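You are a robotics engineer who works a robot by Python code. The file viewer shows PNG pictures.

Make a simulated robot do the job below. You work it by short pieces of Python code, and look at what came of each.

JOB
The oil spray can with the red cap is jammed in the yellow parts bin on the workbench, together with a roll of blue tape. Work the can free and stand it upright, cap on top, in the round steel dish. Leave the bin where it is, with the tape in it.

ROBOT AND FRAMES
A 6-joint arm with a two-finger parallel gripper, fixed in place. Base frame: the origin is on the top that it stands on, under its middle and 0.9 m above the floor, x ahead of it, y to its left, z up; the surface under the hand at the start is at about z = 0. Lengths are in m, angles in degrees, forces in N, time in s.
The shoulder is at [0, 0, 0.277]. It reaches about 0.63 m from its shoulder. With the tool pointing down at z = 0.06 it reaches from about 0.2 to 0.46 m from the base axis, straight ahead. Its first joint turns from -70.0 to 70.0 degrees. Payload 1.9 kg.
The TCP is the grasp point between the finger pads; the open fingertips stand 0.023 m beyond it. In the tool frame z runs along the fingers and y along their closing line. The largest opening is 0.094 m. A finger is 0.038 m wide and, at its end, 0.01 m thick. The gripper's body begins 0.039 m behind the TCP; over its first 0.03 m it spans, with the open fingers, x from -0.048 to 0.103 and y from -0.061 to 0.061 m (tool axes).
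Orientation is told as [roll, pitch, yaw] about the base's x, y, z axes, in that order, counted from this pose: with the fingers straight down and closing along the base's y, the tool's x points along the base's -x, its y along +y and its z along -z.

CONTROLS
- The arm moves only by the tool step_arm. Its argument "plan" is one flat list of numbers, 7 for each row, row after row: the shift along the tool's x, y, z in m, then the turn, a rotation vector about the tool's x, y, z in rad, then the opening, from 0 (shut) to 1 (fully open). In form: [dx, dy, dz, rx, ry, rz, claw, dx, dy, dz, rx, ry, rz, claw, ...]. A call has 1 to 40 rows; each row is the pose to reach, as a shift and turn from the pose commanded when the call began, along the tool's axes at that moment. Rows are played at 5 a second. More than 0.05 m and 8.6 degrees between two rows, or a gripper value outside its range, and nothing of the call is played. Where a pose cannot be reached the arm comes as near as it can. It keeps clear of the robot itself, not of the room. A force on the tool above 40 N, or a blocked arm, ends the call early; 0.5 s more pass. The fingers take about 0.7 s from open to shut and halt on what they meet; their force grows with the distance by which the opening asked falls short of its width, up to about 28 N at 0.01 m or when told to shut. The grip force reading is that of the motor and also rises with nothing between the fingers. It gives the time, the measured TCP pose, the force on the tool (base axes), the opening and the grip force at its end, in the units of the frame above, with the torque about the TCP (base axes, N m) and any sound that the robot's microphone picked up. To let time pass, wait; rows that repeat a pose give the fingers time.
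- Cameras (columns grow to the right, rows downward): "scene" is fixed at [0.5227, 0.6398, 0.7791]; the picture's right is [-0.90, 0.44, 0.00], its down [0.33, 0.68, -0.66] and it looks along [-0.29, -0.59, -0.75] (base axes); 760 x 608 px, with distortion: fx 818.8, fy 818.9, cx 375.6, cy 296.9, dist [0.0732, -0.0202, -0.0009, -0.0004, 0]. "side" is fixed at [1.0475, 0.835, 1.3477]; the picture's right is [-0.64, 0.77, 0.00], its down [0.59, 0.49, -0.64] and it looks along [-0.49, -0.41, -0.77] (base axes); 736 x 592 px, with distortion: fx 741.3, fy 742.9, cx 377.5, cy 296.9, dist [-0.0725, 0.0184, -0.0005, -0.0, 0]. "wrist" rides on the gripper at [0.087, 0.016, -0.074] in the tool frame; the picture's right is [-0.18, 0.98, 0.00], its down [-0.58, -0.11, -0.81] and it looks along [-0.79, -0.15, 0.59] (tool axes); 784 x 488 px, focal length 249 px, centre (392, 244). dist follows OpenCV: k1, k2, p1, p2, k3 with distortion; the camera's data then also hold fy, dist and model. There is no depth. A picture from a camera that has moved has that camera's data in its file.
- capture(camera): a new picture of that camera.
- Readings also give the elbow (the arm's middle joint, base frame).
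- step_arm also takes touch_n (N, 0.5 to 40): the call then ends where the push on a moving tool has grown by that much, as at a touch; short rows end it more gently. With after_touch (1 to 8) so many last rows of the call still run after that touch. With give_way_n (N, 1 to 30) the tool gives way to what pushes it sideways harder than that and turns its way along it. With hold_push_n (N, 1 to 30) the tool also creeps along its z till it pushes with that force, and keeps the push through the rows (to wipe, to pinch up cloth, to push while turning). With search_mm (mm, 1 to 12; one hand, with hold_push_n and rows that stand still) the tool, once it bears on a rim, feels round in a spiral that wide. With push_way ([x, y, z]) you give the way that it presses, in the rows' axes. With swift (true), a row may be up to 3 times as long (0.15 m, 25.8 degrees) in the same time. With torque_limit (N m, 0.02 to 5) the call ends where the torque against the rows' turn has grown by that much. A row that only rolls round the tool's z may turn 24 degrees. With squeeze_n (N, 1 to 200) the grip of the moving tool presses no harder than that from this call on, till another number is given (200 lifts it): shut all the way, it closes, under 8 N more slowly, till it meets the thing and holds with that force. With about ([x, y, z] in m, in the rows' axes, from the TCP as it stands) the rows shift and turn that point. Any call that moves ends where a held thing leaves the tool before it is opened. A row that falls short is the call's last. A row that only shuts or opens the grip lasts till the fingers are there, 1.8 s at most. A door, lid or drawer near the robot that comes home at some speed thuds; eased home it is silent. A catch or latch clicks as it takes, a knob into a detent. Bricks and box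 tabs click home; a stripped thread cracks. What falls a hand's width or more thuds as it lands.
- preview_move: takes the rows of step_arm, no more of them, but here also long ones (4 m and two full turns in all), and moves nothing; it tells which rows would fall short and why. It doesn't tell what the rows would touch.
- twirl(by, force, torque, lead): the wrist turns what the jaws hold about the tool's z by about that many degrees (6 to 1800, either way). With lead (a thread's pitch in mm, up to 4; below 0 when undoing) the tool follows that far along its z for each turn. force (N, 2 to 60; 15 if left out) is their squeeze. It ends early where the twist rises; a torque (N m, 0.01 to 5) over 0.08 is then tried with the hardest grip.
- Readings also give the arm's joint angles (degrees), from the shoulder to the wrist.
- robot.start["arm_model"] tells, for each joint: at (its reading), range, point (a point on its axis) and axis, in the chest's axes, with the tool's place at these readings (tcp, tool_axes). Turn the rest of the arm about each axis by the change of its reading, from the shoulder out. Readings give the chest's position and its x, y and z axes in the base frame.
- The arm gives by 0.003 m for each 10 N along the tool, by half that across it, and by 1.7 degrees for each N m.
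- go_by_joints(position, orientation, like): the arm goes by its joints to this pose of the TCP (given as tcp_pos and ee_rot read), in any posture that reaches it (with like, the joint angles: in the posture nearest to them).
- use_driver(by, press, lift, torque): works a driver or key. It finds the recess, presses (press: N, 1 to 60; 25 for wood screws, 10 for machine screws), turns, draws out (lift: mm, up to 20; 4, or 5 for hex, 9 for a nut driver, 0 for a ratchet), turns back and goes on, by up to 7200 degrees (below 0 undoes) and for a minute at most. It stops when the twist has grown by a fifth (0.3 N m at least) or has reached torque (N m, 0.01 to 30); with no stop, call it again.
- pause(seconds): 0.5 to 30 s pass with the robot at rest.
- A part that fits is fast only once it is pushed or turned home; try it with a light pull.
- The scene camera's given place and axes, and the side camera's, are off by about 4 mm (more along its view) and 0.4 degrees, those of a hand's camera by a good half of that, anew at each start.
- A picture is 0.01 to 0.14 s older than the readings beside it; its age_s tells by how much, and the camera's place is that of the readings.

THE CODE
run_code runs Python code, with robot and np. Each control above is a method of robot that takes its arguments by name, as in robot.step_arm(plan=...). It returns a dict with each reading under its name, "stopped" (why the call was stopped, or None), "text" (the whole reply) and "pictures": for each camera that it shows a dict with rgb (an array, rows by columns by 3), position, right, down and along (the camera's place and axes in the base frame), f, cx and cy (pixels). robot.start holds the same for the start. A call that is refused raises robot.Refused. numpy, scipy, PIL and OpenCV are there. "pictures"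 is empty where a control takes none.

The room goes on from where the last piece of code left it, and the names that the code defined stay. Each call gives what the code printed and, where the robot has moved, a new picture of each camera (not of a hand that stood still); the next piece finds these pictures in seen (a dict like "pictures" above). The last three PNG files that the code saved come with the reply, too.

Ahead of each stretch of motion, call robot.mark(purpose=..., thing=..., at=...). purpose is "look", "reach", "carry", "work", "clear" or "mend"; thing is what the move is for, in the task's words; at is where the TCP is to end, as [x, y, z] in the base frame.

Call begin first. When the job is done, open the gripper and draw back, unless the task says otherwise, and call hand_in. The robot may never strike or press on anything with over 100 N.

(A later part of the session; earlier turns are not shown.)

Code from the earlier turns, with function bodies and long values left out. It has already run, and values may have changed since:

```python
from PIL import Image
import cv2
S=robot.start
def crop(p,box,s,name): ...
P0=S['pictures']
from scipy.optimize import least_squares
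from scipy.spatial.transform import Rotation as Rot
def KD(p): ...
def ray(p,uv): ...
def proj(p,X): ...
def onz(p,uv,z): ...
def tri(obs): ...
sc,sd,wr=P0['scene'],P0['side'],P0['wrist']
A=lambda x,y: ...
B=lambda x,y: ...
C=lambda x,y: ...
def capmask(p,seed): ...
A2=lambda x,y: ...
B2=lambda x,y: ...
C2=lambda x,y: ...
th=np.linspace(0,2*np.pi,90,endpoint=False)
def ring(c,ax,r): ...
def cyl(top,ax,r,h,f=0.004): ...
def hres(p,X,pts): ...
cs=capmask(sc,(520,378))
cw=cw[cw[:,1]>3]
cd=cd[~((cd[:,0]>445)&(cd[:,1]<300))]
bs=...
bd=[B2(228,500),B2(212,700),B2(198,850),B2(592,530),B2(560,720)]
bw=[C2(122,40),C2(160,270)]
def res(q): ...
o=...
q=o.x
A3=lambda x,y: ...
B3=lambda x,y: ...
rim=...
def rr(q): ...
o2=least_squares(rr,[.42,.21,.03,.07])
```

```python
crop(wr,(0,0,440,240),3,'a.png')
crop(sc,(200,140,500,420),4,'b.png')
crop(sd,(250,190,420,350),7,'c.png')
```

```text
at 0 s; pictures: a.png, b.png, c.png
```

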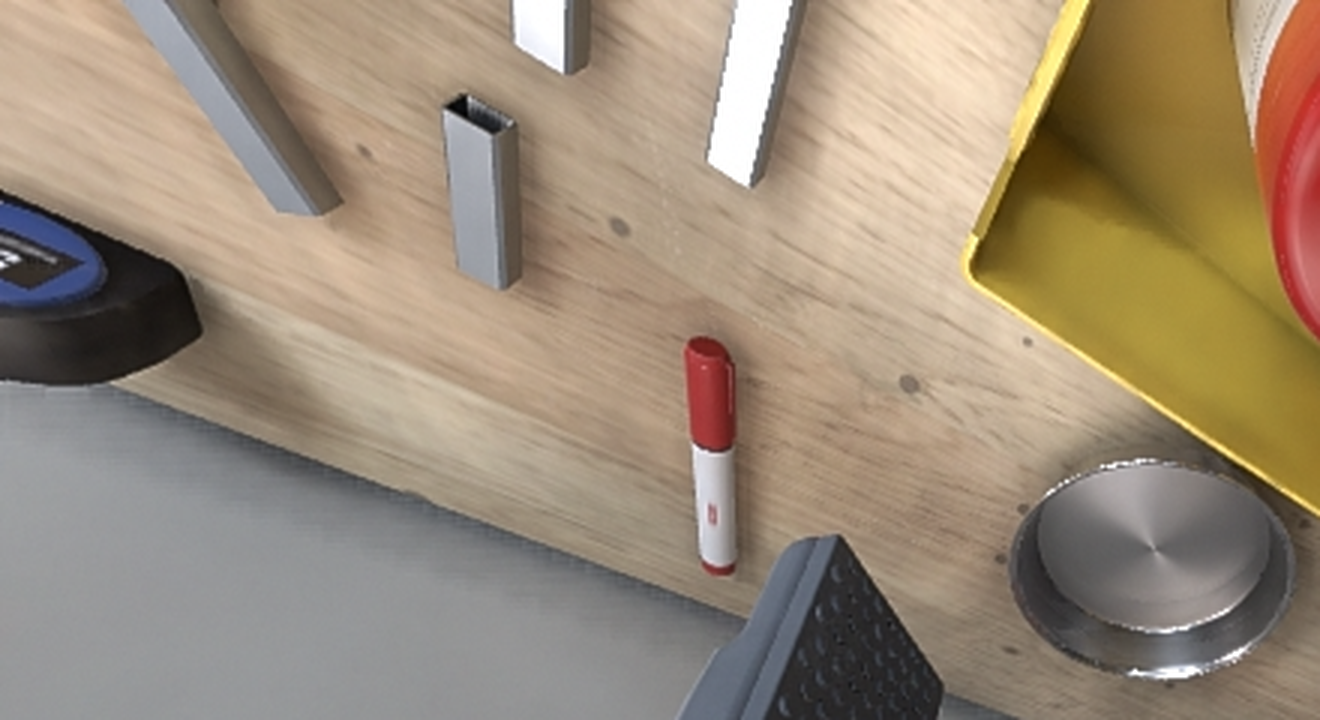

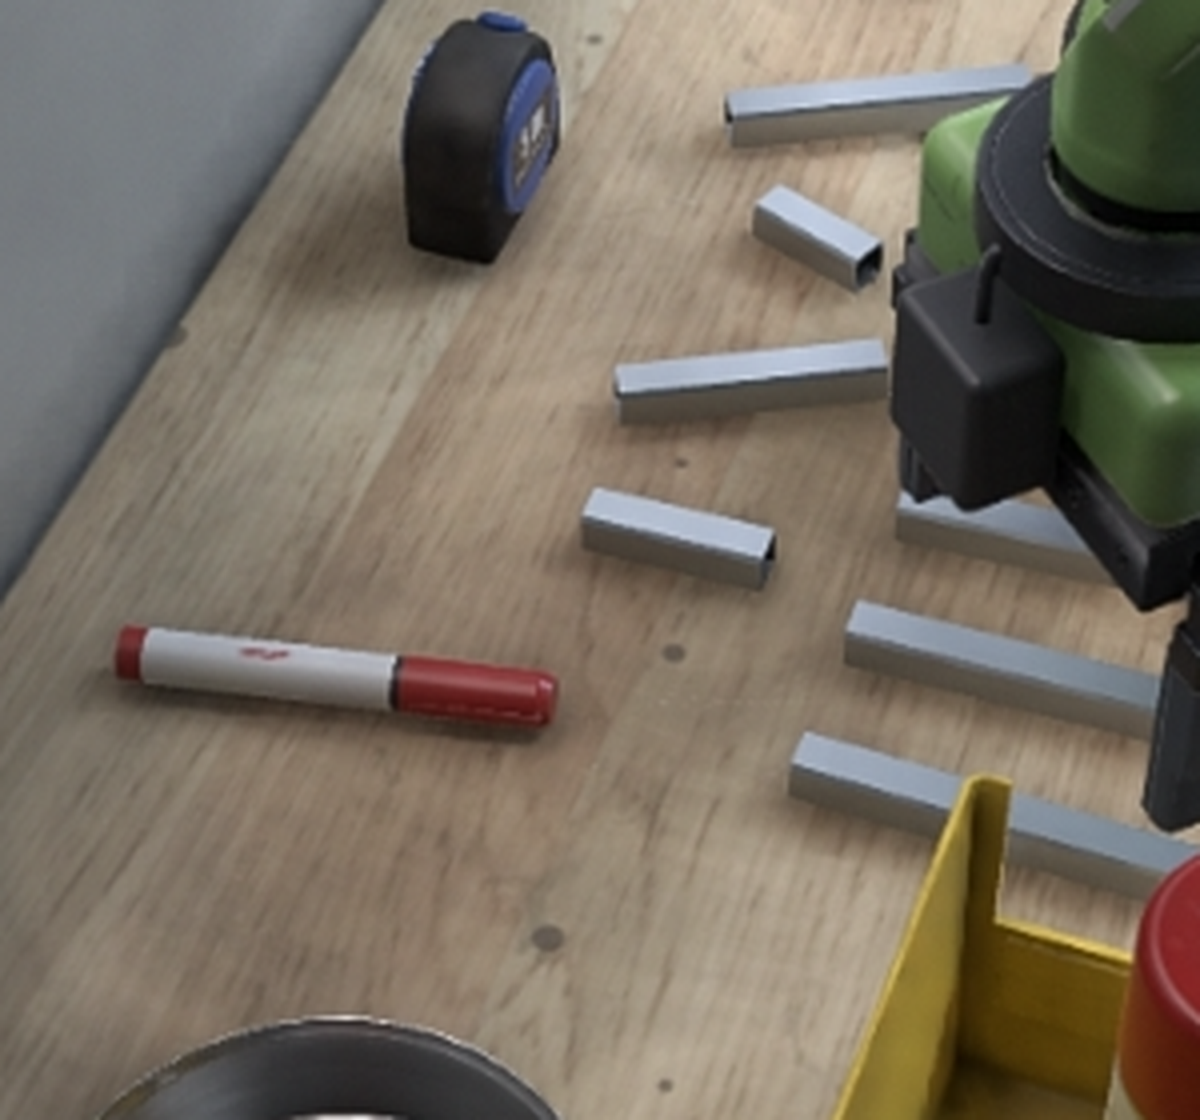

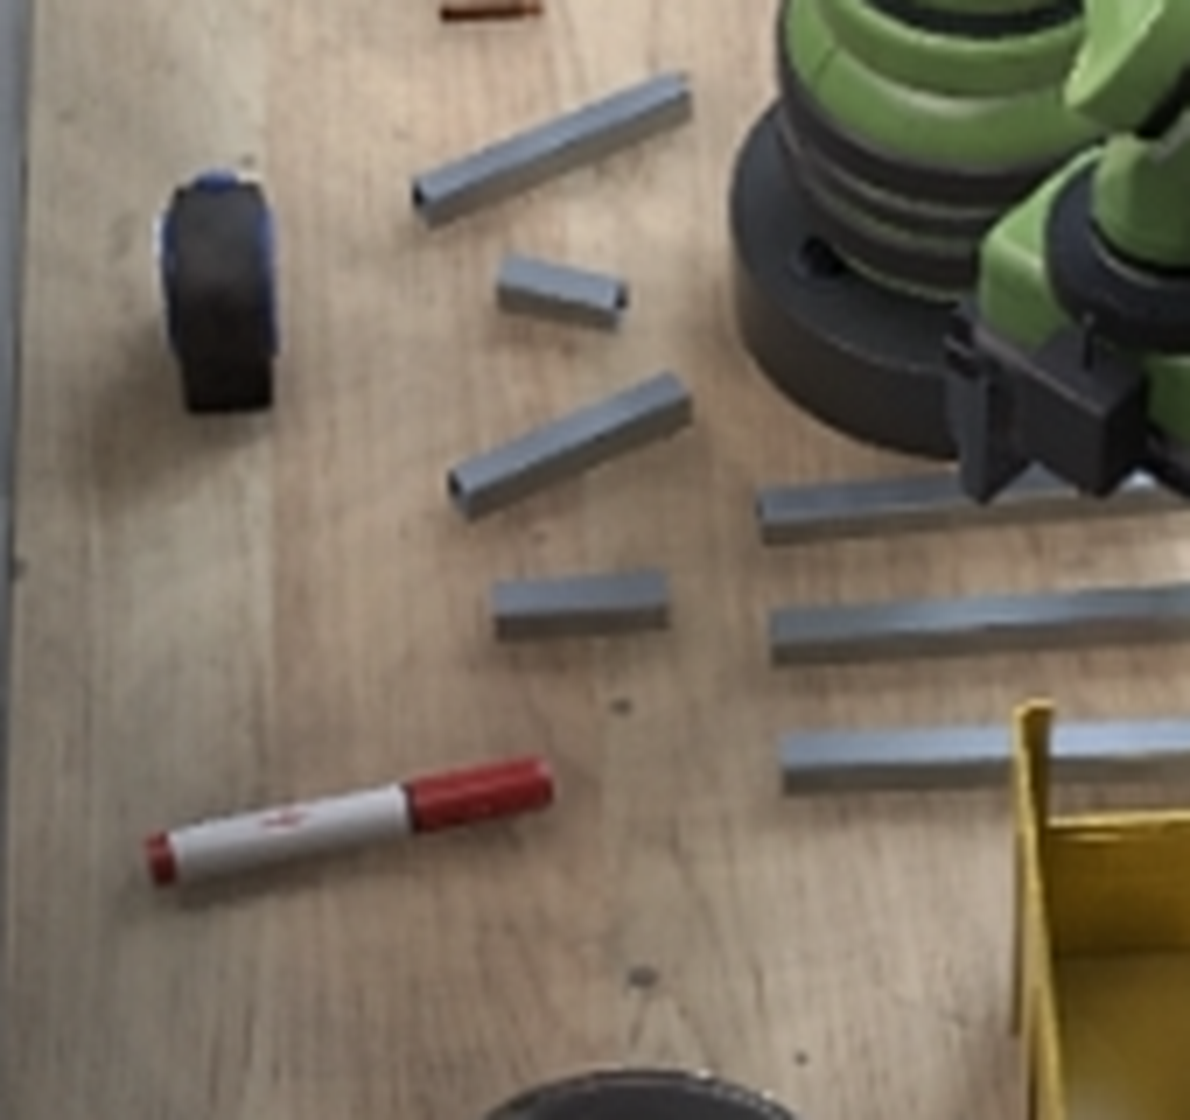

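```python
W=lambda x,y:(x/3-.5,y/3-.5)
A4=lambda x,y:(200+x/4-.5,140+y/4-.5)
B4=lambda x,y:(250+x/7-.5,190+y/7-.5)
pts=[ # scene, side, wrist, z
 (A4(674,653),B4(621,707),W(620,227),0),
 (A4(681,463),B4(540,538),W(364,151),0),
 (A4(547,939),B4(641,977),W(909,384),0),
 (A4(665,1085),B4(801,1057),W(1027,342),0),
 (A4(265,654),B4(283,819),W(712,514),None),
 (A4(596,489),B4(494,585),W(458,269),None),
 (A4(775,529),B4(665,571),W(444,109),None),
 (A4(806,733),B4(781,735),W(707,160),None),
 (A4(859,602),B4(771,613),W(514,43),None),
 (A3(457,457),B3(411,393),C(255,550),None),
 (A2(305,229),B2(325,250),C2(391,580),None),
 (A2(499,284),None,C2(652,273),None),
 (A(372,100),B(178,215),C(65,272),None),
 (A(752,1143),B(760,824),C(1063,328),None),
]
cams0=[sc,sd,wr]
def adj(p,v,fk=None):
    R=np.array([p['right'],p['down'],p['along']])@Rot.from_rotvec(v[3:6]).as_matrix().T
    n=dict(p);n['position']=p['position']+v[:3];n['right'],n['down'],n['along']=R
    if fk is not None: n['f']=p['f']*(1+fk[0]);n['dist']=np.array([fk[1],0,0,0,0])
    return n
X0=np.array([tri([(c,u) for c,u in zip(cams0,t[:3]) if u])[0] for t in pts])
def mk(x): return [adj(sc,x[:6]),adj(sd,x[6:12]),adj(wr,x[12:18],x[18:20])]
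def ba(x,sf):
    cs_=mk(x);X=x[20:].reshape(-1,3);r=[]
    for t,Xi in zip(pts,X):
        for c,u in zip(cs_,t[:3]):
            if u: r+=list((proj(c,Xi)[0]-u)/0.5)
        if t[3] is not None: r.append((Xi[2]-t[3])/0.001)
    sig=np.r_[[.003]*3,[.005]*3,[.003]*3,[.005]*3,[.0017]*3,[.003]*3,sf,sf]
    return np.r_[r,x[:20]/sig]
for sf in (1e-5,0.03):
    ob=least_squares(ba,np.r_[np.zeros(20),X0.ravel()],args=(sf,),x_scale=0.01)
    print(sf,ob.cost,ob.x[:20]);print(ob.x[20:].reshape(-1,3))
    sc2,sd2,wr2=mk(ob.x)
    def res(q):
        top=q[:3];ax=np.array([q[3],q[4],1]);r=q[5]
        X=cyl(top,ax,r,q[6]);Y=cyl(top,ax,q[8],q[7])
        return np.r_[hres(sc2,X,cs)-.2,hres(wr2,X,cw),(hres(sd2,X,cd)-.2),3*hres(sc2,Y,bs),3*hres(sd2,Y,bd),3*hres(wr2,Y,bw)]
    o=least_squares(res,[.211,.305,.17,0,0,.03,.045,.165,.03],x_scale=[.01]*3+[.1,.1]+[.01]*4,jac=lambda q:np.array([(res(q+e*2e-4)-res(q-e*2e-4))/4e-4 for e in np.eye(9)]).T,loss='soft_l1')
    print('can',o.x,np.sqrt(np.mean(o.fun**2)))
```

```text
1e-05 8.263218792275797 [-0.0012  0.0002  0.0006  0.0003  0.0031 -0.0054 -0.0012  0.0015  0.0011
  0.0026  0.0056  0.0025  0.0008 -0.0006 -0.0013  0.0004 -0.0001 -0.0016
  0.      0.    ]
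[[ 0.2281  0.035   0.0002]
 [ 0.1892 -0.0386  0.0001]
 [ 0.3094  0.117  -0.0003]
 [ 0.3008  0.1779  0.0001]
 [ 0.3468 -0.0076  0.0169]
 [ 0.2253 -0.0268  0.0161]
 [ 0.1827  0.0157  0.0171]
 [ 0.212   0.0928  0.0157]
 [ 0.1729  0.0537  0.0163]
 [ 0.4163  0.212   0.012 ]
 [ 0.223   0.2975  0.1809]
 [ 0.2024  0.3189  0.1807]
 [ 0.2251  0.2034  0.1248]
 [ 0.2896  0.4692  0.1248]]
can [0.2123 0.3128 0.18   0.0113 0.0019 0.0322 0.045  0.1773 0.0325] 0.5313343650043362
0.03 8.21710799382733 [-0.0011  0.0002  0.0006  0.0003  0.0027 -0.0053 -0.0012  0.0015  0.001
  0.0026  0.0055  0.0025  0.0007 -0.0005 -0.0012  0.0003 -0.     -0.0015
  0.0026 -0.0004]
[[ 0.2285  0.0351  0.0002]
 [ 0.1896 -0.0385  0.0001]
 [ 0.3098  0.1171 -0.0002]
 [ 0.3012  0.1779  0.0001]
 [ 0.3472 -0.0073  0.017 ]
 [ 0.2257 -0.0267  0.0161]
 [ 0.1831  0.0157  0.017 ]
 [ 0.2124  0.0929  0.0157]
 [ 0.1732  0.0537  0.0161]
 [ 0.4166  0.212   0.0119]
 [ 0.2233  0.2974  0.1807]
 [ 0.2026  0.3189  0.1805]
 [ 0.2254  0.2034  0.1247]
 [ 0.2899  0.4691  0.1246]]
can [0.2125 0.3128 0.1797 0.0113 0.0025 0.0322 0.0449 0.1775 0.0325] 0.5376927921769468
at 0 s; pictures: none, as the robot has not moved
```

```python
ob=least_squares(ba,np.r_[np.zeros(20),X0.ravel()],args=(1e-5,),x_scale=0.01); CAL=ob.x[:20].copy(); sc2,sd2,wr2=mk(ob.x)
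def rr(q): return np.array([np.linalg.norm(onz(p,u,q[2])[:2]-q[:2])-q[3] for i,p in enumerate([sc2,sd2,wr2]) for u in rim[i]])
print('rim',least_squares(rr,[.42,.21,.03,.07]).x)
print('dish floor r',[round(np.linalg.norm(onz(sc2,A3(*u),.012)[:2]-[.4163,.212]),4) for u in [(480,195),(757,450),(155,500),(480,215),(738,450)]])
BIN=np.array([onz(sc2,A(*u),.125) for u in [(372,100),(950,255),(752,1145),(62,905)]]);print(BIN)
for nm,uv in [('tape L',A(240,890)),('tape R',A(706,930)),('tape far',A(470,688)),('tape c',A(472,905))]: print(nm,onz(sc2,uv,0.027))
R0=np.diag([-1.,1,-1])
def Rof(rpy): return Rot.from_euler('xyz',rpy,degrees=True).as_matrix()@R0
cmd=[np.array(S['tcp_pos']),Rof(S['ee_rot'])]
def rows(ps,base=None):
    p0,Rb=base or cmd;out=[]
    for p,R,g in ps: out+=list(Rb.T@(np.array(p)-p0))+list(Rot.from_matrix(Rb.T@R).as_rotvec())+[g]
    return [float(v) for v in out]
def go(ps,**kw):
    r=robot.step_arm(plan=rows(ps),**kw)
    if r['stopped']: cmd[:]=[np.array(r['tcp_pos']),Rof(r['ee_rot'])]
    else: cmd[:]=[np.array(ps[-1][0],float),ps[-1][1]]
    print(r['text']);return r
Rg=Rof([0,0,-45])
for tgt in [(.4163,.212),(.409,.208)]:
    ps=[([.212,.313,.215],Rg,1),([.212,.313,.146],Rg,1),([.212,.313,.295],Rg,1),([.30,.25,.295],Rg,1),([.37,.2,.29],Rg,1),([.40,.205,.25],Rg,1),([*tgt,.21],Rg,1),([*tgt,.155],Rg,1),([*tgt,.24],Rg,1)]
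    print(robot.preview_move(plan=rows(ps))['text'])
```

```text
rim [0.4159 0.2116 0.041  0.074 ]
dish floor r [np.float64(0.0641), np.float64(0.0627), np.float64(0.0626), np.float64(0.059), np.float64(0.0587)]
[[0.2256 0.2039 0.125 ]
 [0.1229 0.3087 0.125 ]
 [0.2898 0.4695 0.125 ]
 [0.3914 0.3634 0.125 ]]
tape L [0.3315 0.3378 0.027 ]
tape R [0.2357 0.3962 0.027 ]
tape far [0.2536 0.3159 0.027 ]
tape c [0.283 0.366 0.027]
would fall short: row 6, 7, 8, 9 (row 6: the arm is stretched; short by 0.018 m and 1.0 degrees; no clear posture reaches the last pose from here; it does with the tool turned by [21.0, -21.0, 0.0] degrees about the base axes)
would fall short: row 6, 7, 9 (row 6: the arm is stretched; short by 0.018 m and 1.0 degrees; no clear posture reaches the last pose from here; it does with the tool turned by [21.0, -21.0, 0.0] degrees about the base axes)
at 0 s; pictures: scene, wrist, side
```

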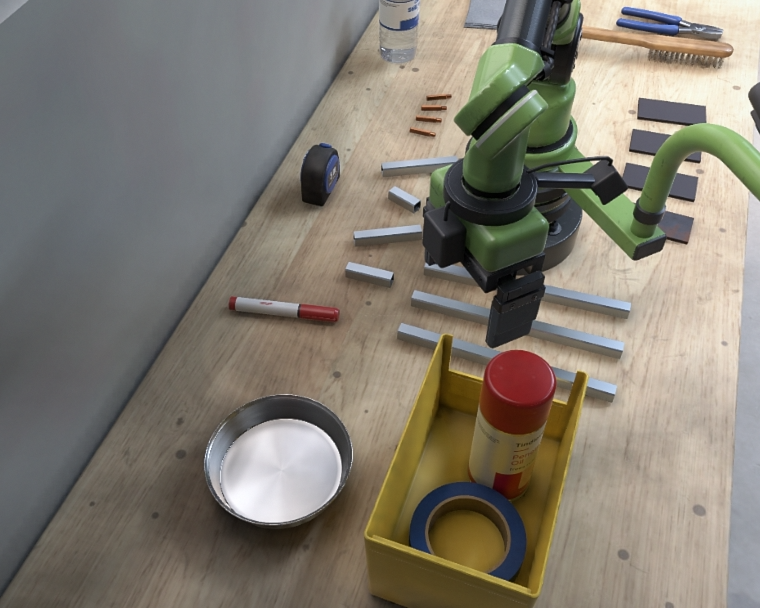

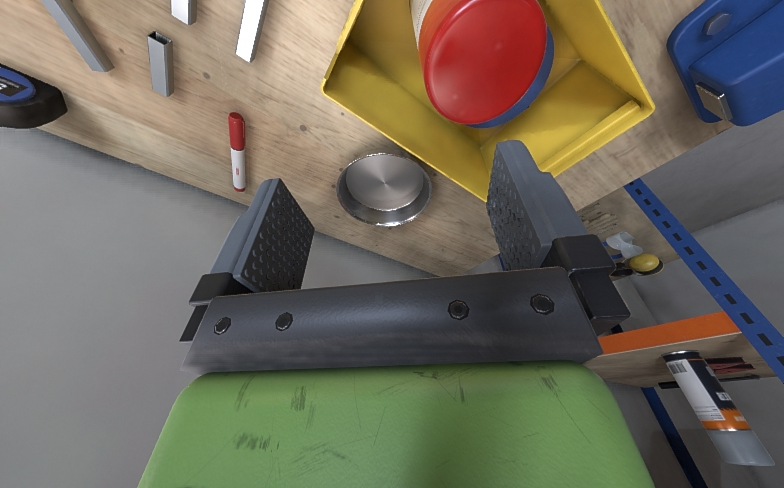

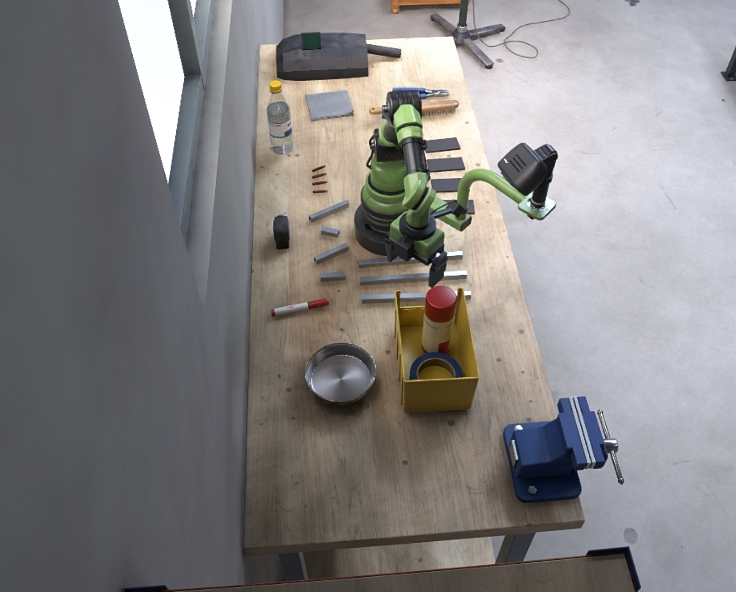

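```python
from scipy.spatial.transform import Slerp
CAN=np.array([.2119,.3128]);DISH=np.array([.4161,.2118])
Rg=Rof([0,-20,44]);Rp=Rof([0,-20,25])
G=np.r_[CAN,.153];PRE=G-Rg[:,2]*.062
ps=[(PRE,Rg,.87),(G,Rg,.87),([*CAN,.30],Rg,.7),([.30,.26,.305],Rof([0,-20,35]),.7),([.39,.215,.295],Rp,.7),([*DISH,.25],Rp,.7),([*DISH,.16],Rp,.7),(np.r_[DISH,.16]-Rp[:,2]*.12,Rp,1)]
print(robot.preview_move(plan=rows(ps))['text'])
def ease(n):
    t=np.arange(1,n+1)/n;return t*t*(3-2*t)
def bez(P,s):
    P=[np.array(p,float) for p in P]
    while len(P)>1:P=[a+(b-a)*s for a,b in zip(P,P[1:])]
    return P[0]
def slerp(Ra,Rb,s): return Slerp([0,1],Rot.from_matrix([Ra,Rb]))(float(np.clip(s,0,1))).as_matrix()
def fingerpts(p,R,g):
    w=g*.047
    L=np.array([[x,sg*(w+y),z] for x in np.linspace(-.019,.019,7) for sg in(-1,1) for z in np.linspace(-.039,.023,9) for y in (0,.01 if z>.005 else .014)])
    return p+L@R.T
def clr(p,R,g):
    X=fingerpts(p,R,g)
    dr=np.linalg.norm(X[:,:2]-CAN,axis=1)-.0325;dz=X[:,2]-.18
    dc=np.hypot(np.maximum(dr,0),np.maximum(dz,0)).min()
    dn=(X[:,:2]-BIN[1,:2])@np.array([.694,-.720])-.003
    return round(dc,4),round(np.hypot(np.maximum(dn,0),np.maximum(X[:,2]-.125,0)).min(),4)
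p0,Ra=cmd
reach=[(bez([p0,p0+[-.02,.025,0],PRE-Rg[:,2]*.035,PRE],s),slerp(Ra,Rg,s),1-.13*s) for s in ease(10)]
for a,b in zip([(p0,Ra,1)]+reach,reach): print(b[0],round(np.degrees(Rot.from_matrix(a[1].T@b[1]).magnitude()),1),clr(*b))
print(clr(G,Rg,.87))
print(robot.preview_move(plan=rows(reach))['text'])
```

```text
every row is in reach
[0.234  0.2587 0.2654] 1.3 (np.float64(0.0625), np.float64(0.13))
[0.2293 0.2639 0.2647] 3.6 (np.float64(0.0618), np.float64(0.1263))
[0.2221 0.2706 0.2625] 5.4 (np.float64(0.0594), np.float64(0.1205))
[0.2136 0.2775 0.2579] 6.5 (np.float64(0.0543), np.float64(0.1126))
[0.2054 0.2836 0.2507] 7.1 (np.float64(0.0466), np.float64(0.1029))
[0.1991 0.2886 0.2412] 7.1 (np.float64(0.0384), np.float64(0.0917))
[0.1957 0.2925 0.2308] 6.5 (np.float64(0.0299), np.float64(0.0799))
[0.1951 0.2955 0.2211] 5.4 (np.float64(0.022), np.float64(0.0692))
[0.196  0.2974 0.214 ] 3.6 (np.float64(0.0164), np.float64(0.0613))
[0.1966 0.2981 0.2113] 1.3 (np.float64(0.0143), np.float64(0.0584))
(np.float64(0.0084), np.float64(0.0049))
every row is in reach
at 0 s; pictures: scene, wrist, side
```

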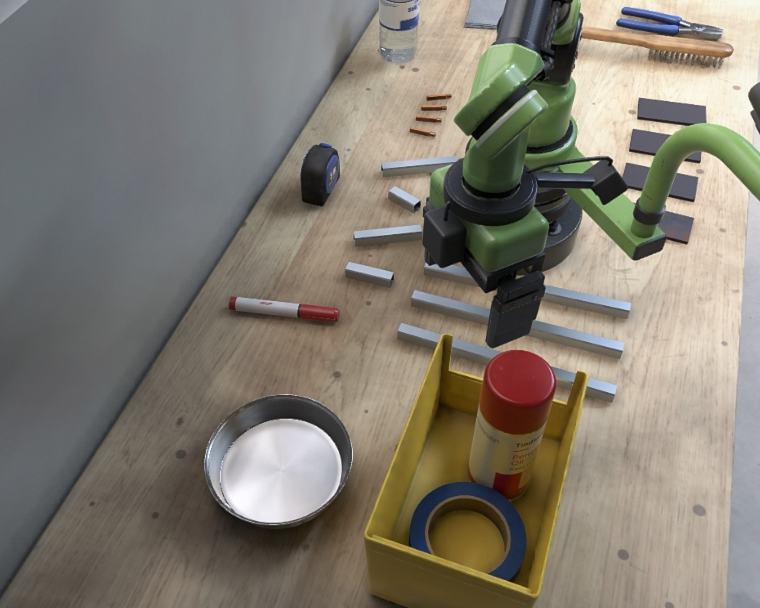

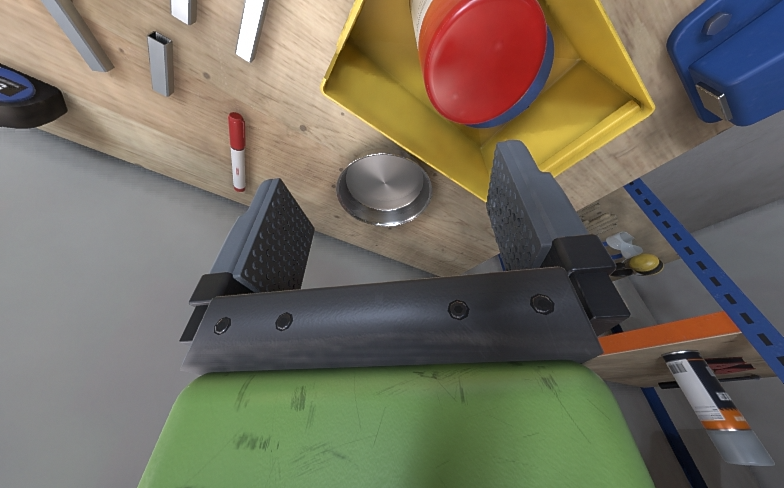

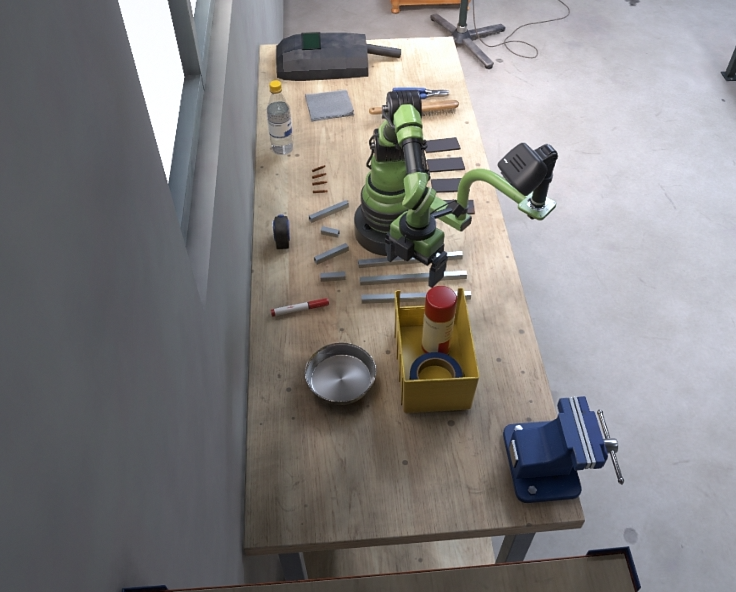

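```python
robot.mark(purpose='reach',thing='oil spray can with the red cap',at=[float(v) for v in G])
r=go(reach)
```

```text
t: 2.8
tcp_pos: [0.1957, 0.2993, 0.2104]
ee_rot: [0.0, -19.8, 43.9]
force: [-0.3, 0.0, -0.2]
torque: [0.03, 0.02, -0.01]
width: 0.0809
grasp_force: 0.1
joint angles: [-59.1, 27.9, 0.0, 107.0, -19.4, 30.6, 16.9]
elbow: [0.0719, 0.1224, 0.4922]
joints allow a turn about the tool's z of: [150.0, -190.0]
chest position: [0.0006, -0.0006, 0.2776]
chest axes: [[1.0, 0.0, 0.0], [0.0, 1.0, 0.0], [0.0, 0.0, 1.0]]
at 3 s; pictures: scene, wrist, side
```

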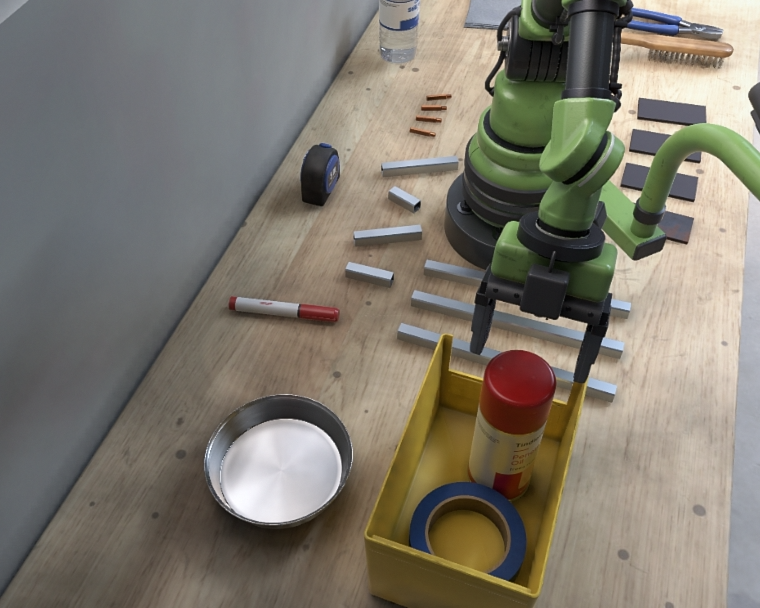

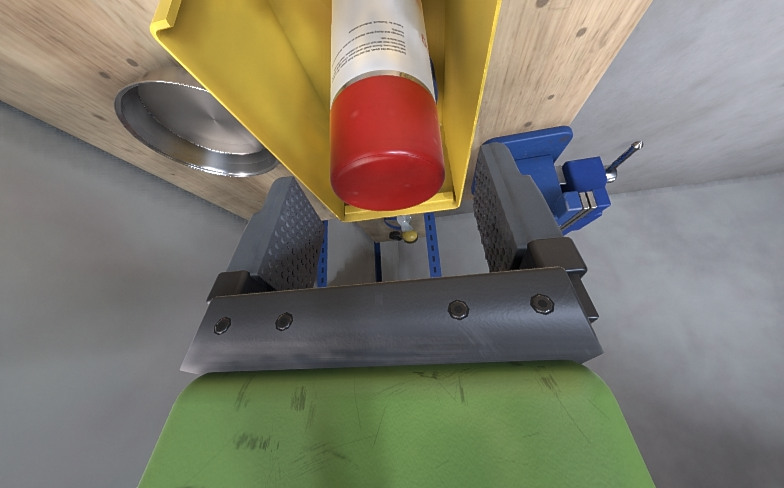

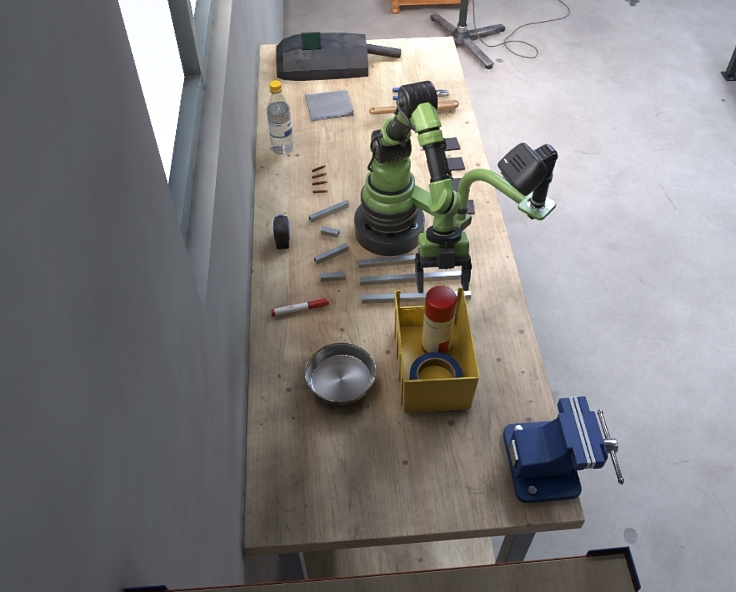

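```python
P1=dict(seen); w1=P1['wrist']
c1=capmask(w1,(387,150))
def res1(q): return hres(w1,cyl(q[:3],np.array([0,0,1.]),.0322,.045),c1)
o1=least_squares(res1,[*CAN,.18],jac=lambda q:np.array([(res1(q+e*2e-4)-res1(q-e*2e-4))/4e-4 for e in np.eye(3)]).T,loss='soft_l1',x_scale=.01)
print(o1.x,np.sqrt(np.mean(o1.fun**2)))
pm,Rm=np.array(r['tcp_pos']),Rof(r['ee_rot'])
print('cap in tool',Rm.T@(o1.x-pm),'planned',Rm.T@(np.r_[CAN,.18]-pm))
def over(p,X,box,s,n,rgb=None):
    im=np.array(Image.fromarray(p['rgb'] if rgb is None else rgb).crop(box).resize(((box[2]-box[0])*s,(box[3]-box[1])*s),Image.BICUBIC))
    for u in proj(p,X): cv2.circle(im,(int((u[0]+.5-box[0])*s),int((u[1]+.5-box[1])*s)),2,(0,255,0),-1)
    Image.fromarray(im).save(n)
tips=pm+np.array([[x,sg*(r['width']/2+y),.023] for x in(-.019,.019) for y in (0,.01) for sg in(-1,1)])@Rm.T
over(w1,np.vstack([cyl(np.r_[CAN,.18],np.array([0,0,1.]),.0322,.045)[::3],tips]),(240,0,560,280),4,'a.png')
over(sc2,tips,(440,240,640,440),5,'b.png',P1['scene']['rgb'])
```

```text
[0.2119 0.3084 0.1809] 0.5111467967494638
cap in tool [-0.0069 -0.0047  0.0338] planned [-0.0095 -0.0015  0.0357]
at 3 s; pictures: a.png, b.png
```

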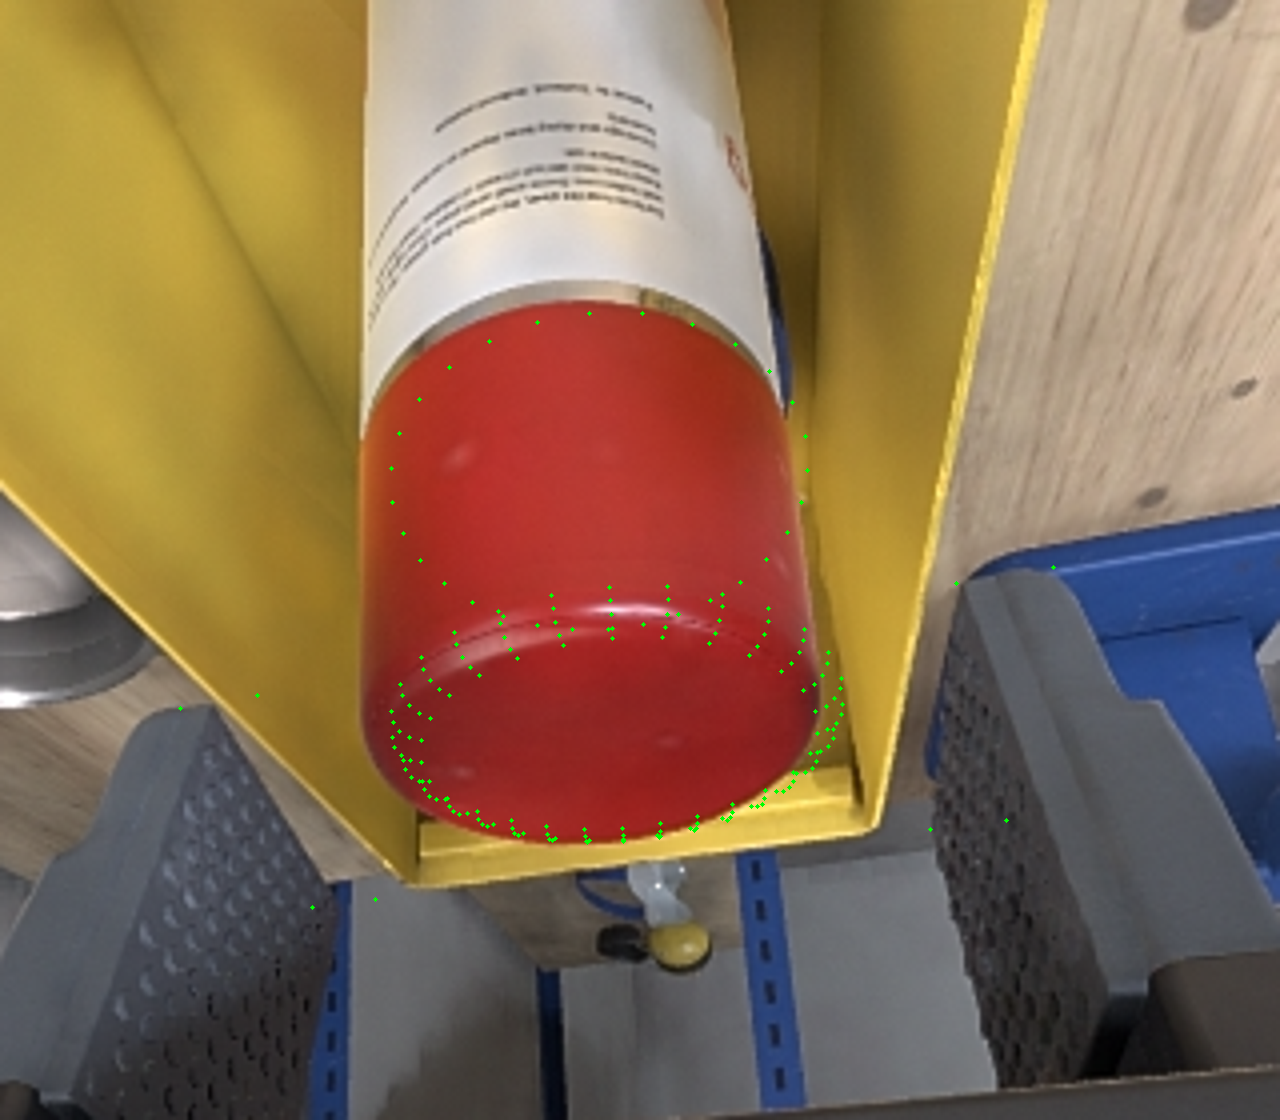

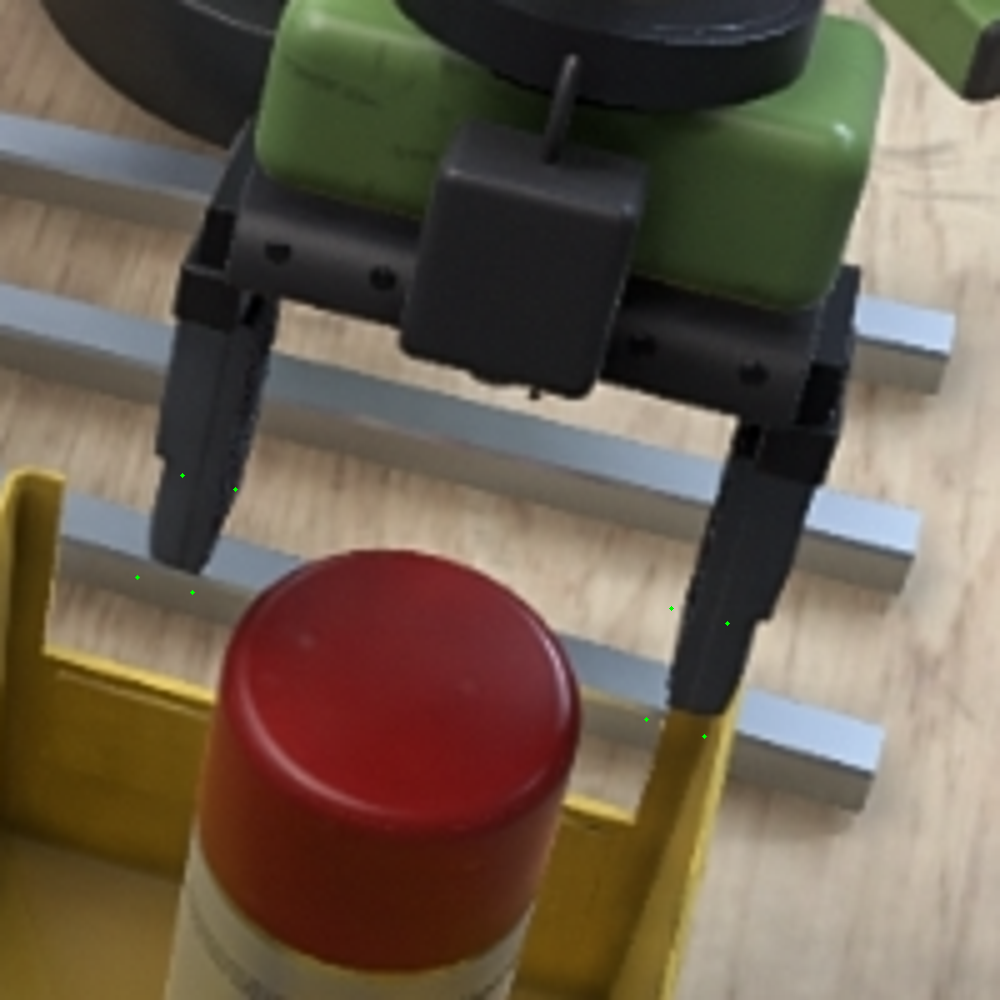

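```python
CAN=np.array([.2118,.3107]); G=np.r_[CAN,.153]
cmd[0]=np.array(r['tcp_pos'])
p0=cmd[0].copy()
robot.mark(purpose='reach',thing='oil spray can with the red cap',at=[float(v) for v in G])
r=go([(bez([p0,G-Rg[:,2]*.04,G-Rg[:,2]*.02,G],s),Rg,.87) for s in ease(8)],touch_n=6)
```

```text
t: 5.9
tcp_pos: [0.2116, 0.3091, 0.1522]
ee_rot: [0.0, -19.8, 43.9]
force: [-0.1, -0.4, 0.0]
torque: [0.06, 0.01, 0.01]
width: 0.0809
grasp_force: 0.1
joint angles: [-57.5, 39.4, 0.0, 105.0, -21.0, 19.5, 23.4]
elbow: [0.0964, 0.157, 0.4607]
joints allow a turn about the tool's z of: [150.0, -190.0]
chest position: [0.0006, -0.0006, 0.2776]
chest axes: [[1.0, 0.0, 0.0], [0.0, 1.0, 0.0], [0.0, 0.0, 1.0]]
at 6 s; pictures: scene, wrist, side
```

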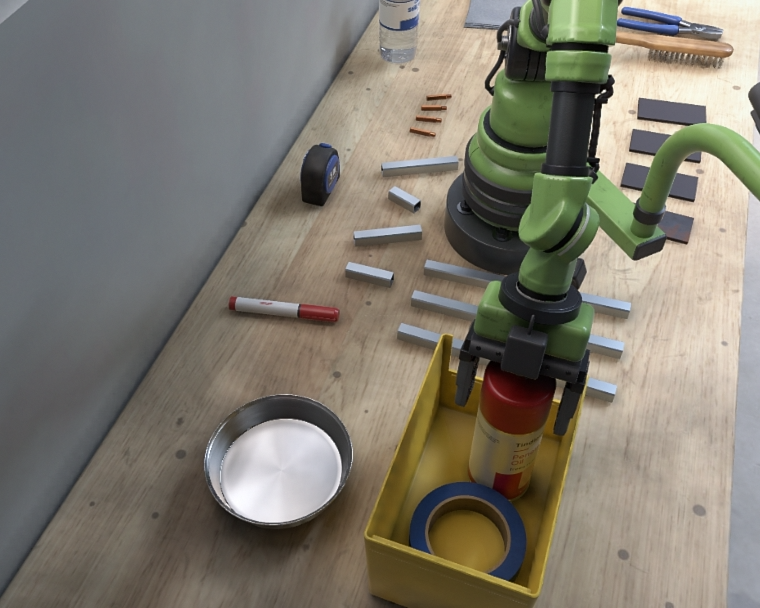

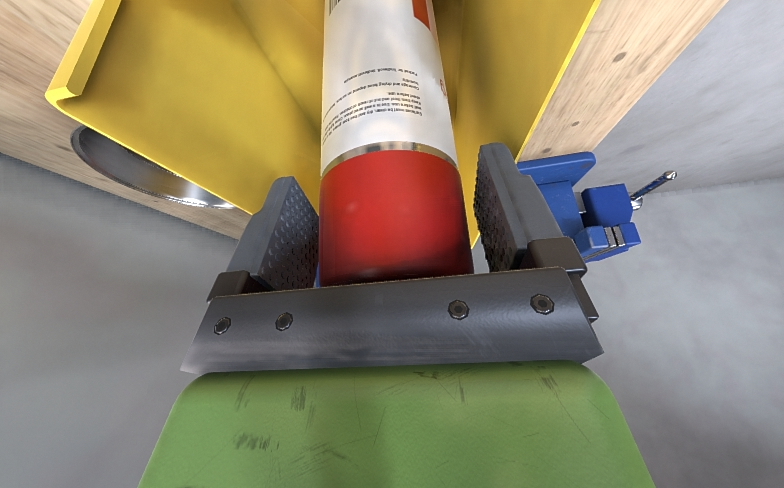

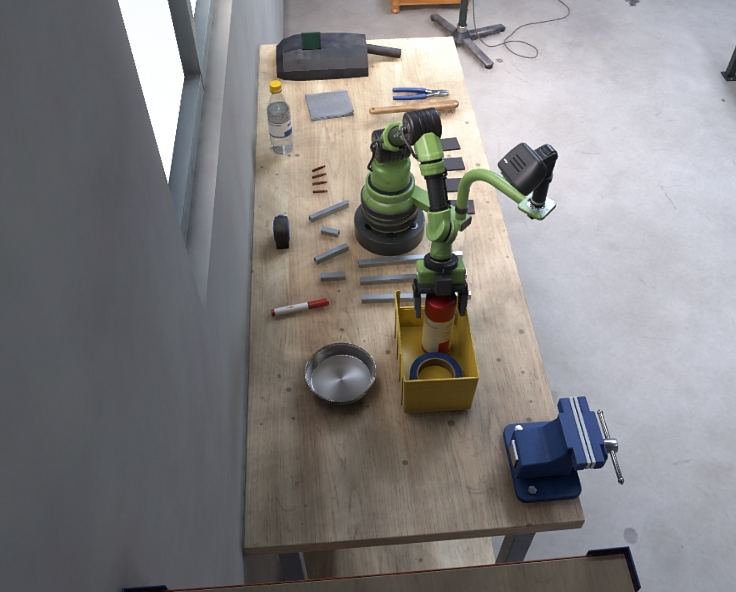

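```python
P2=dict(seen)
robot.mark(purpose='reach',thing='oil spray can with the red cap',at=[float(v) for v in G])
r=go([(cmd[0],Rg,0)])
```

```text
t: 7.0
tcp_pos: [0.2116, 0.3093, 0.1522]
ee_rot: [-0.1, -19.8, 43.9]
force: [0.0, -0.4, 0.3]
mean force: [0.04, 0.32, 0.01]
torque: [-0.01, -0.04, -0.03]
width: 0.0656
grasp_force: 28.0
joint angles: [-57.6, 39.5, 0.0, 104.9, -21.2, 19.6, 23.6]
elbow: [0.1006, 0.1573, 0.4627]
joints allow a turn about the tool's z of: [150.0, -190.0]
chest position: [0.0006, -0.0006, 0.2776]
chest axes: [[1.0, 0.0, 0.0], [0.0, 1.0, 0.0], [0.0, 0.0, 1.0]]
at 7 s; pictures: scene, wrist, side
```

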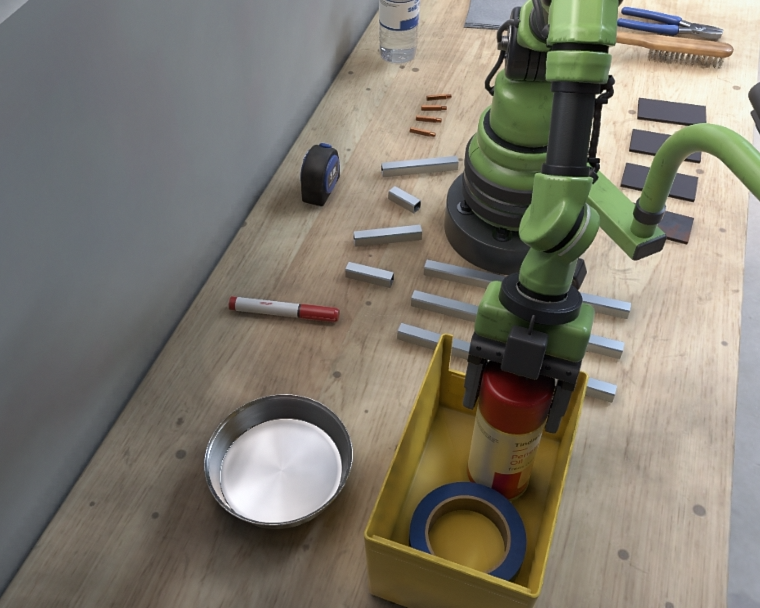

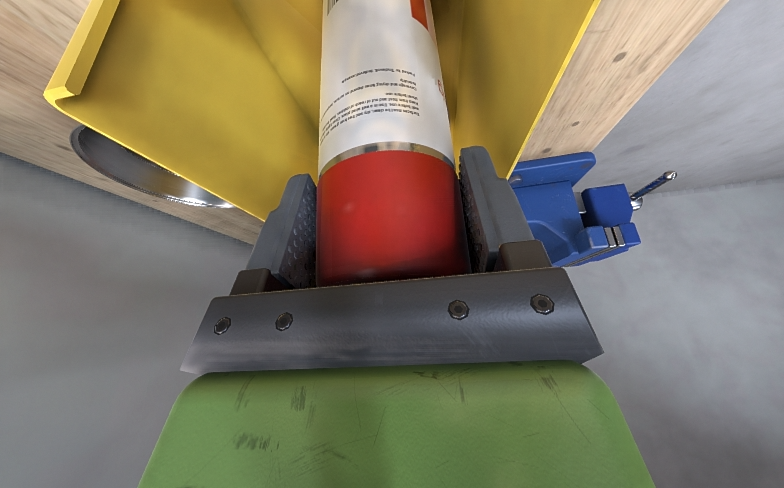

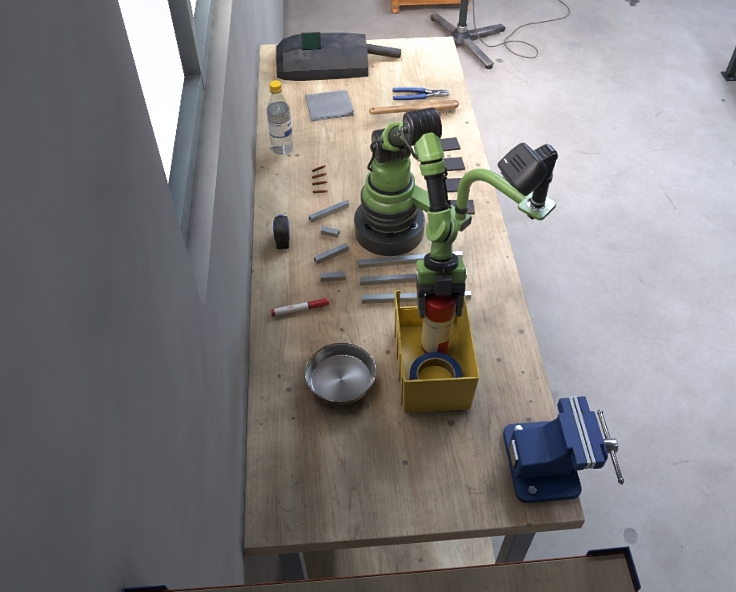

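```python
P3=dict(seen); rgrip=r
p0=cmd[0].copy(); L1=p0+[-.0015,-.0015,.028]
robot.mark(purpose='work',thing='oil spray can with the red cap',at=[float(v) for v in L1])
r=go([(p0+(L1-p0)*s,Rg,0) for s in ease(8)],touch_n=8)
```

```text
t: 8.9
tcp_pos: [0.2114, 0.3084, 0.182]
ee_rot: [-0.1, -19.8, 43.9]
force: [0.6, -0.2, -2.9]
torque: [-0.01, 0.02, -0.01]
width: 0.0656
grasp_force: 27.7
joint angles: [-57.7, 34.8, 0.0, 104.0, -19.0, 26.0, 18.0]
elbow: [0.0877, 0.1431, 0.476]
joints allow a turn about the tool's z of: [150.0, -190.0]
chest position: [0.0006, -0.0006, 0.2776]
chest axes: [[1.0, 0.0, 0.0], [0.0, 1.0, 0.0], [0.0, 0.0, 1.0]]
at 9 s; pictures: scene, wrist, side
```

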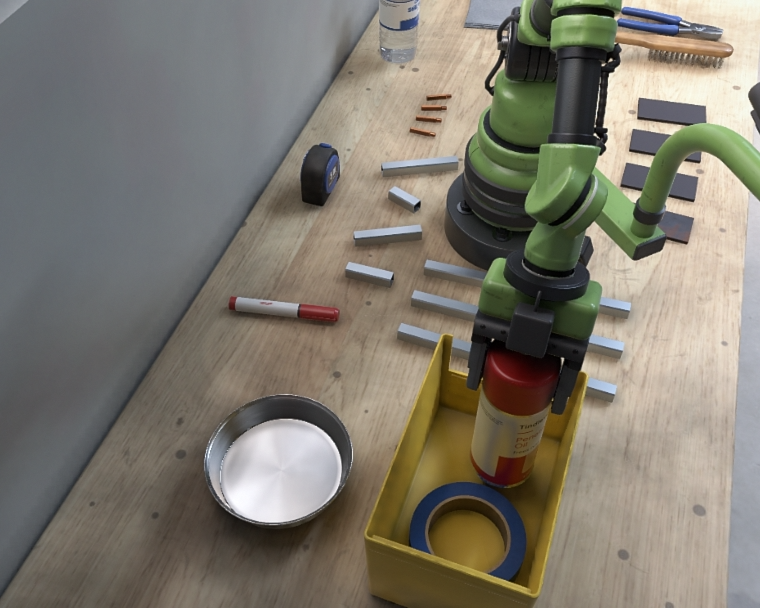

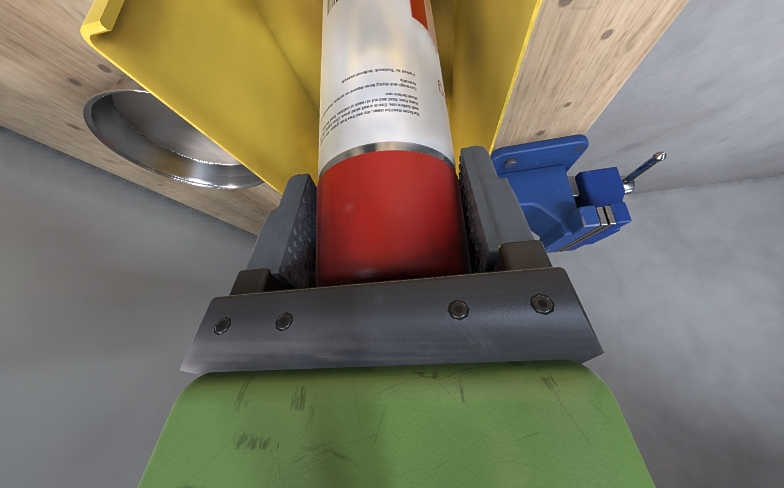

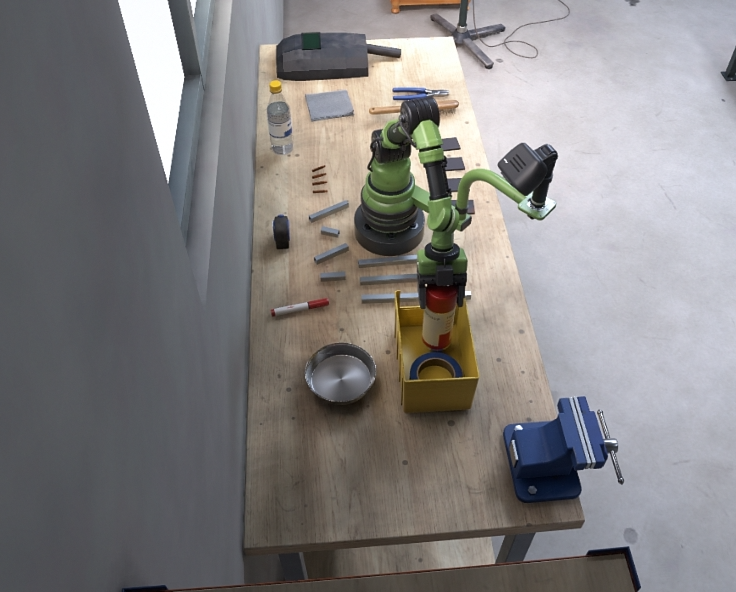

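```python
P4=dict(seen)
cmd[0]=np.array(r['tcp_pos'])
p0=cmd[0].copy(); D=DISH+[0,-.002]; OV=np.r_[D,.183]
ctl=[p0,p0+[0,0,.15],np.r_[p0[:2]+[.01,-.005],.345],np.r_[D-[.01,-.005],.345],np.r_[D,.30],OV]
ss=np.linspace(0,1,400);curve=np.array([bez(ctl,s) for s in ss]);al=np.r_[0,np.cumsum(np.linalg.norm(np.diff(curve,axis=0),axis=1))]
carry=[]
nrm=np.array([.694,-.720])
for e in ease(24):
    p=bez(ctl,np.interp(e*al[-1],al,ss))
    h=np.linalg.norm(p[:2]-p0[:2])/np.linalg.norm(D-p0[:2])
    carry.append((p,Rof([0,-20,44-19*h]),0))
    dw=(p[:2]-BIN[0,:2])@nrm
    print(p,'wall gap',round(abs(dw)-.036,3),'over wall',round(p[2]-.150-.125,3))
print(al[-1]);print(robot.preview_move(plan=rows(carry))['text'])
```

```text
[0.2114 0.3084 0.1842] wall gap 0.049 over wall -0.091
[0.2114 0.3084 0.1904] wall gap 0.049 over wall -0.085
[0.2115 0.3084 0.2004] wall gap 0.049 over wall -0.075
[0.2118 0.3082 0.2137] wall gap 0.049 over wall -0.061
[0.2125 0.3079 0.2299] wall gap 0.048 over wall -0.045
[0.2143 0.307  0.2487] wall gap 0.046 over wall -0.026
[0.2185 0.305  0.2693] wall gap 0.042 over wall -0.006
[0.227  0.3008 0.2901] wall gap 0.033 over wall 0.015
[0.242  0.2936 0.3078] wall gap 0.017 over wall 0.033
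[0.2624 0.2838 0.3195] wall gap -0.004 over wall 0.044
[0.2855 0.2727 0.3252] wall gap -0.028 over wall 0.05
[0.3095 0.2612 0.3261] wall gap -0.019 over wall 0.051
[0.3333 0.2497 0.3229] wall gap 0.006 over wall 0.048
[0.3561 0.2387 0.3157] wall gap 0.029 over wall 0.041
[0.3766 0.2289 0.3042] wall gap 0.051 over wall 0.029
[0.3932 0.2208 0.2883] wall gap 0.068 over wall 0.013
[0.4046 0.2154 0.2692] wall gap 0.08 over wall -0.006
[0.4111 0.2122 0.2494] wall gap 0.087 over wall -0.026
[0.4142 0.2107 0.2309] wall gap 0.09 over wall -0.044
[0.4155 0.2101 0.2147] wall gap 0.091 over wall -0.06
[0.4159 0.2099 0.2014] wall gap 0.092 over wall -0.074
[0.4161 0.2098 0.1914] wall gap 0.092 over wall -0.084
[0.4161 0.2098 0.1852] wall gap 0.092 over wall -0.09
[0.4161 0.2098 0.183 ] wall gap 0.092 over wall -0.092
0.42768734715382123
every row is in reach
at 9 s; pictures: scene, wrist, side
```

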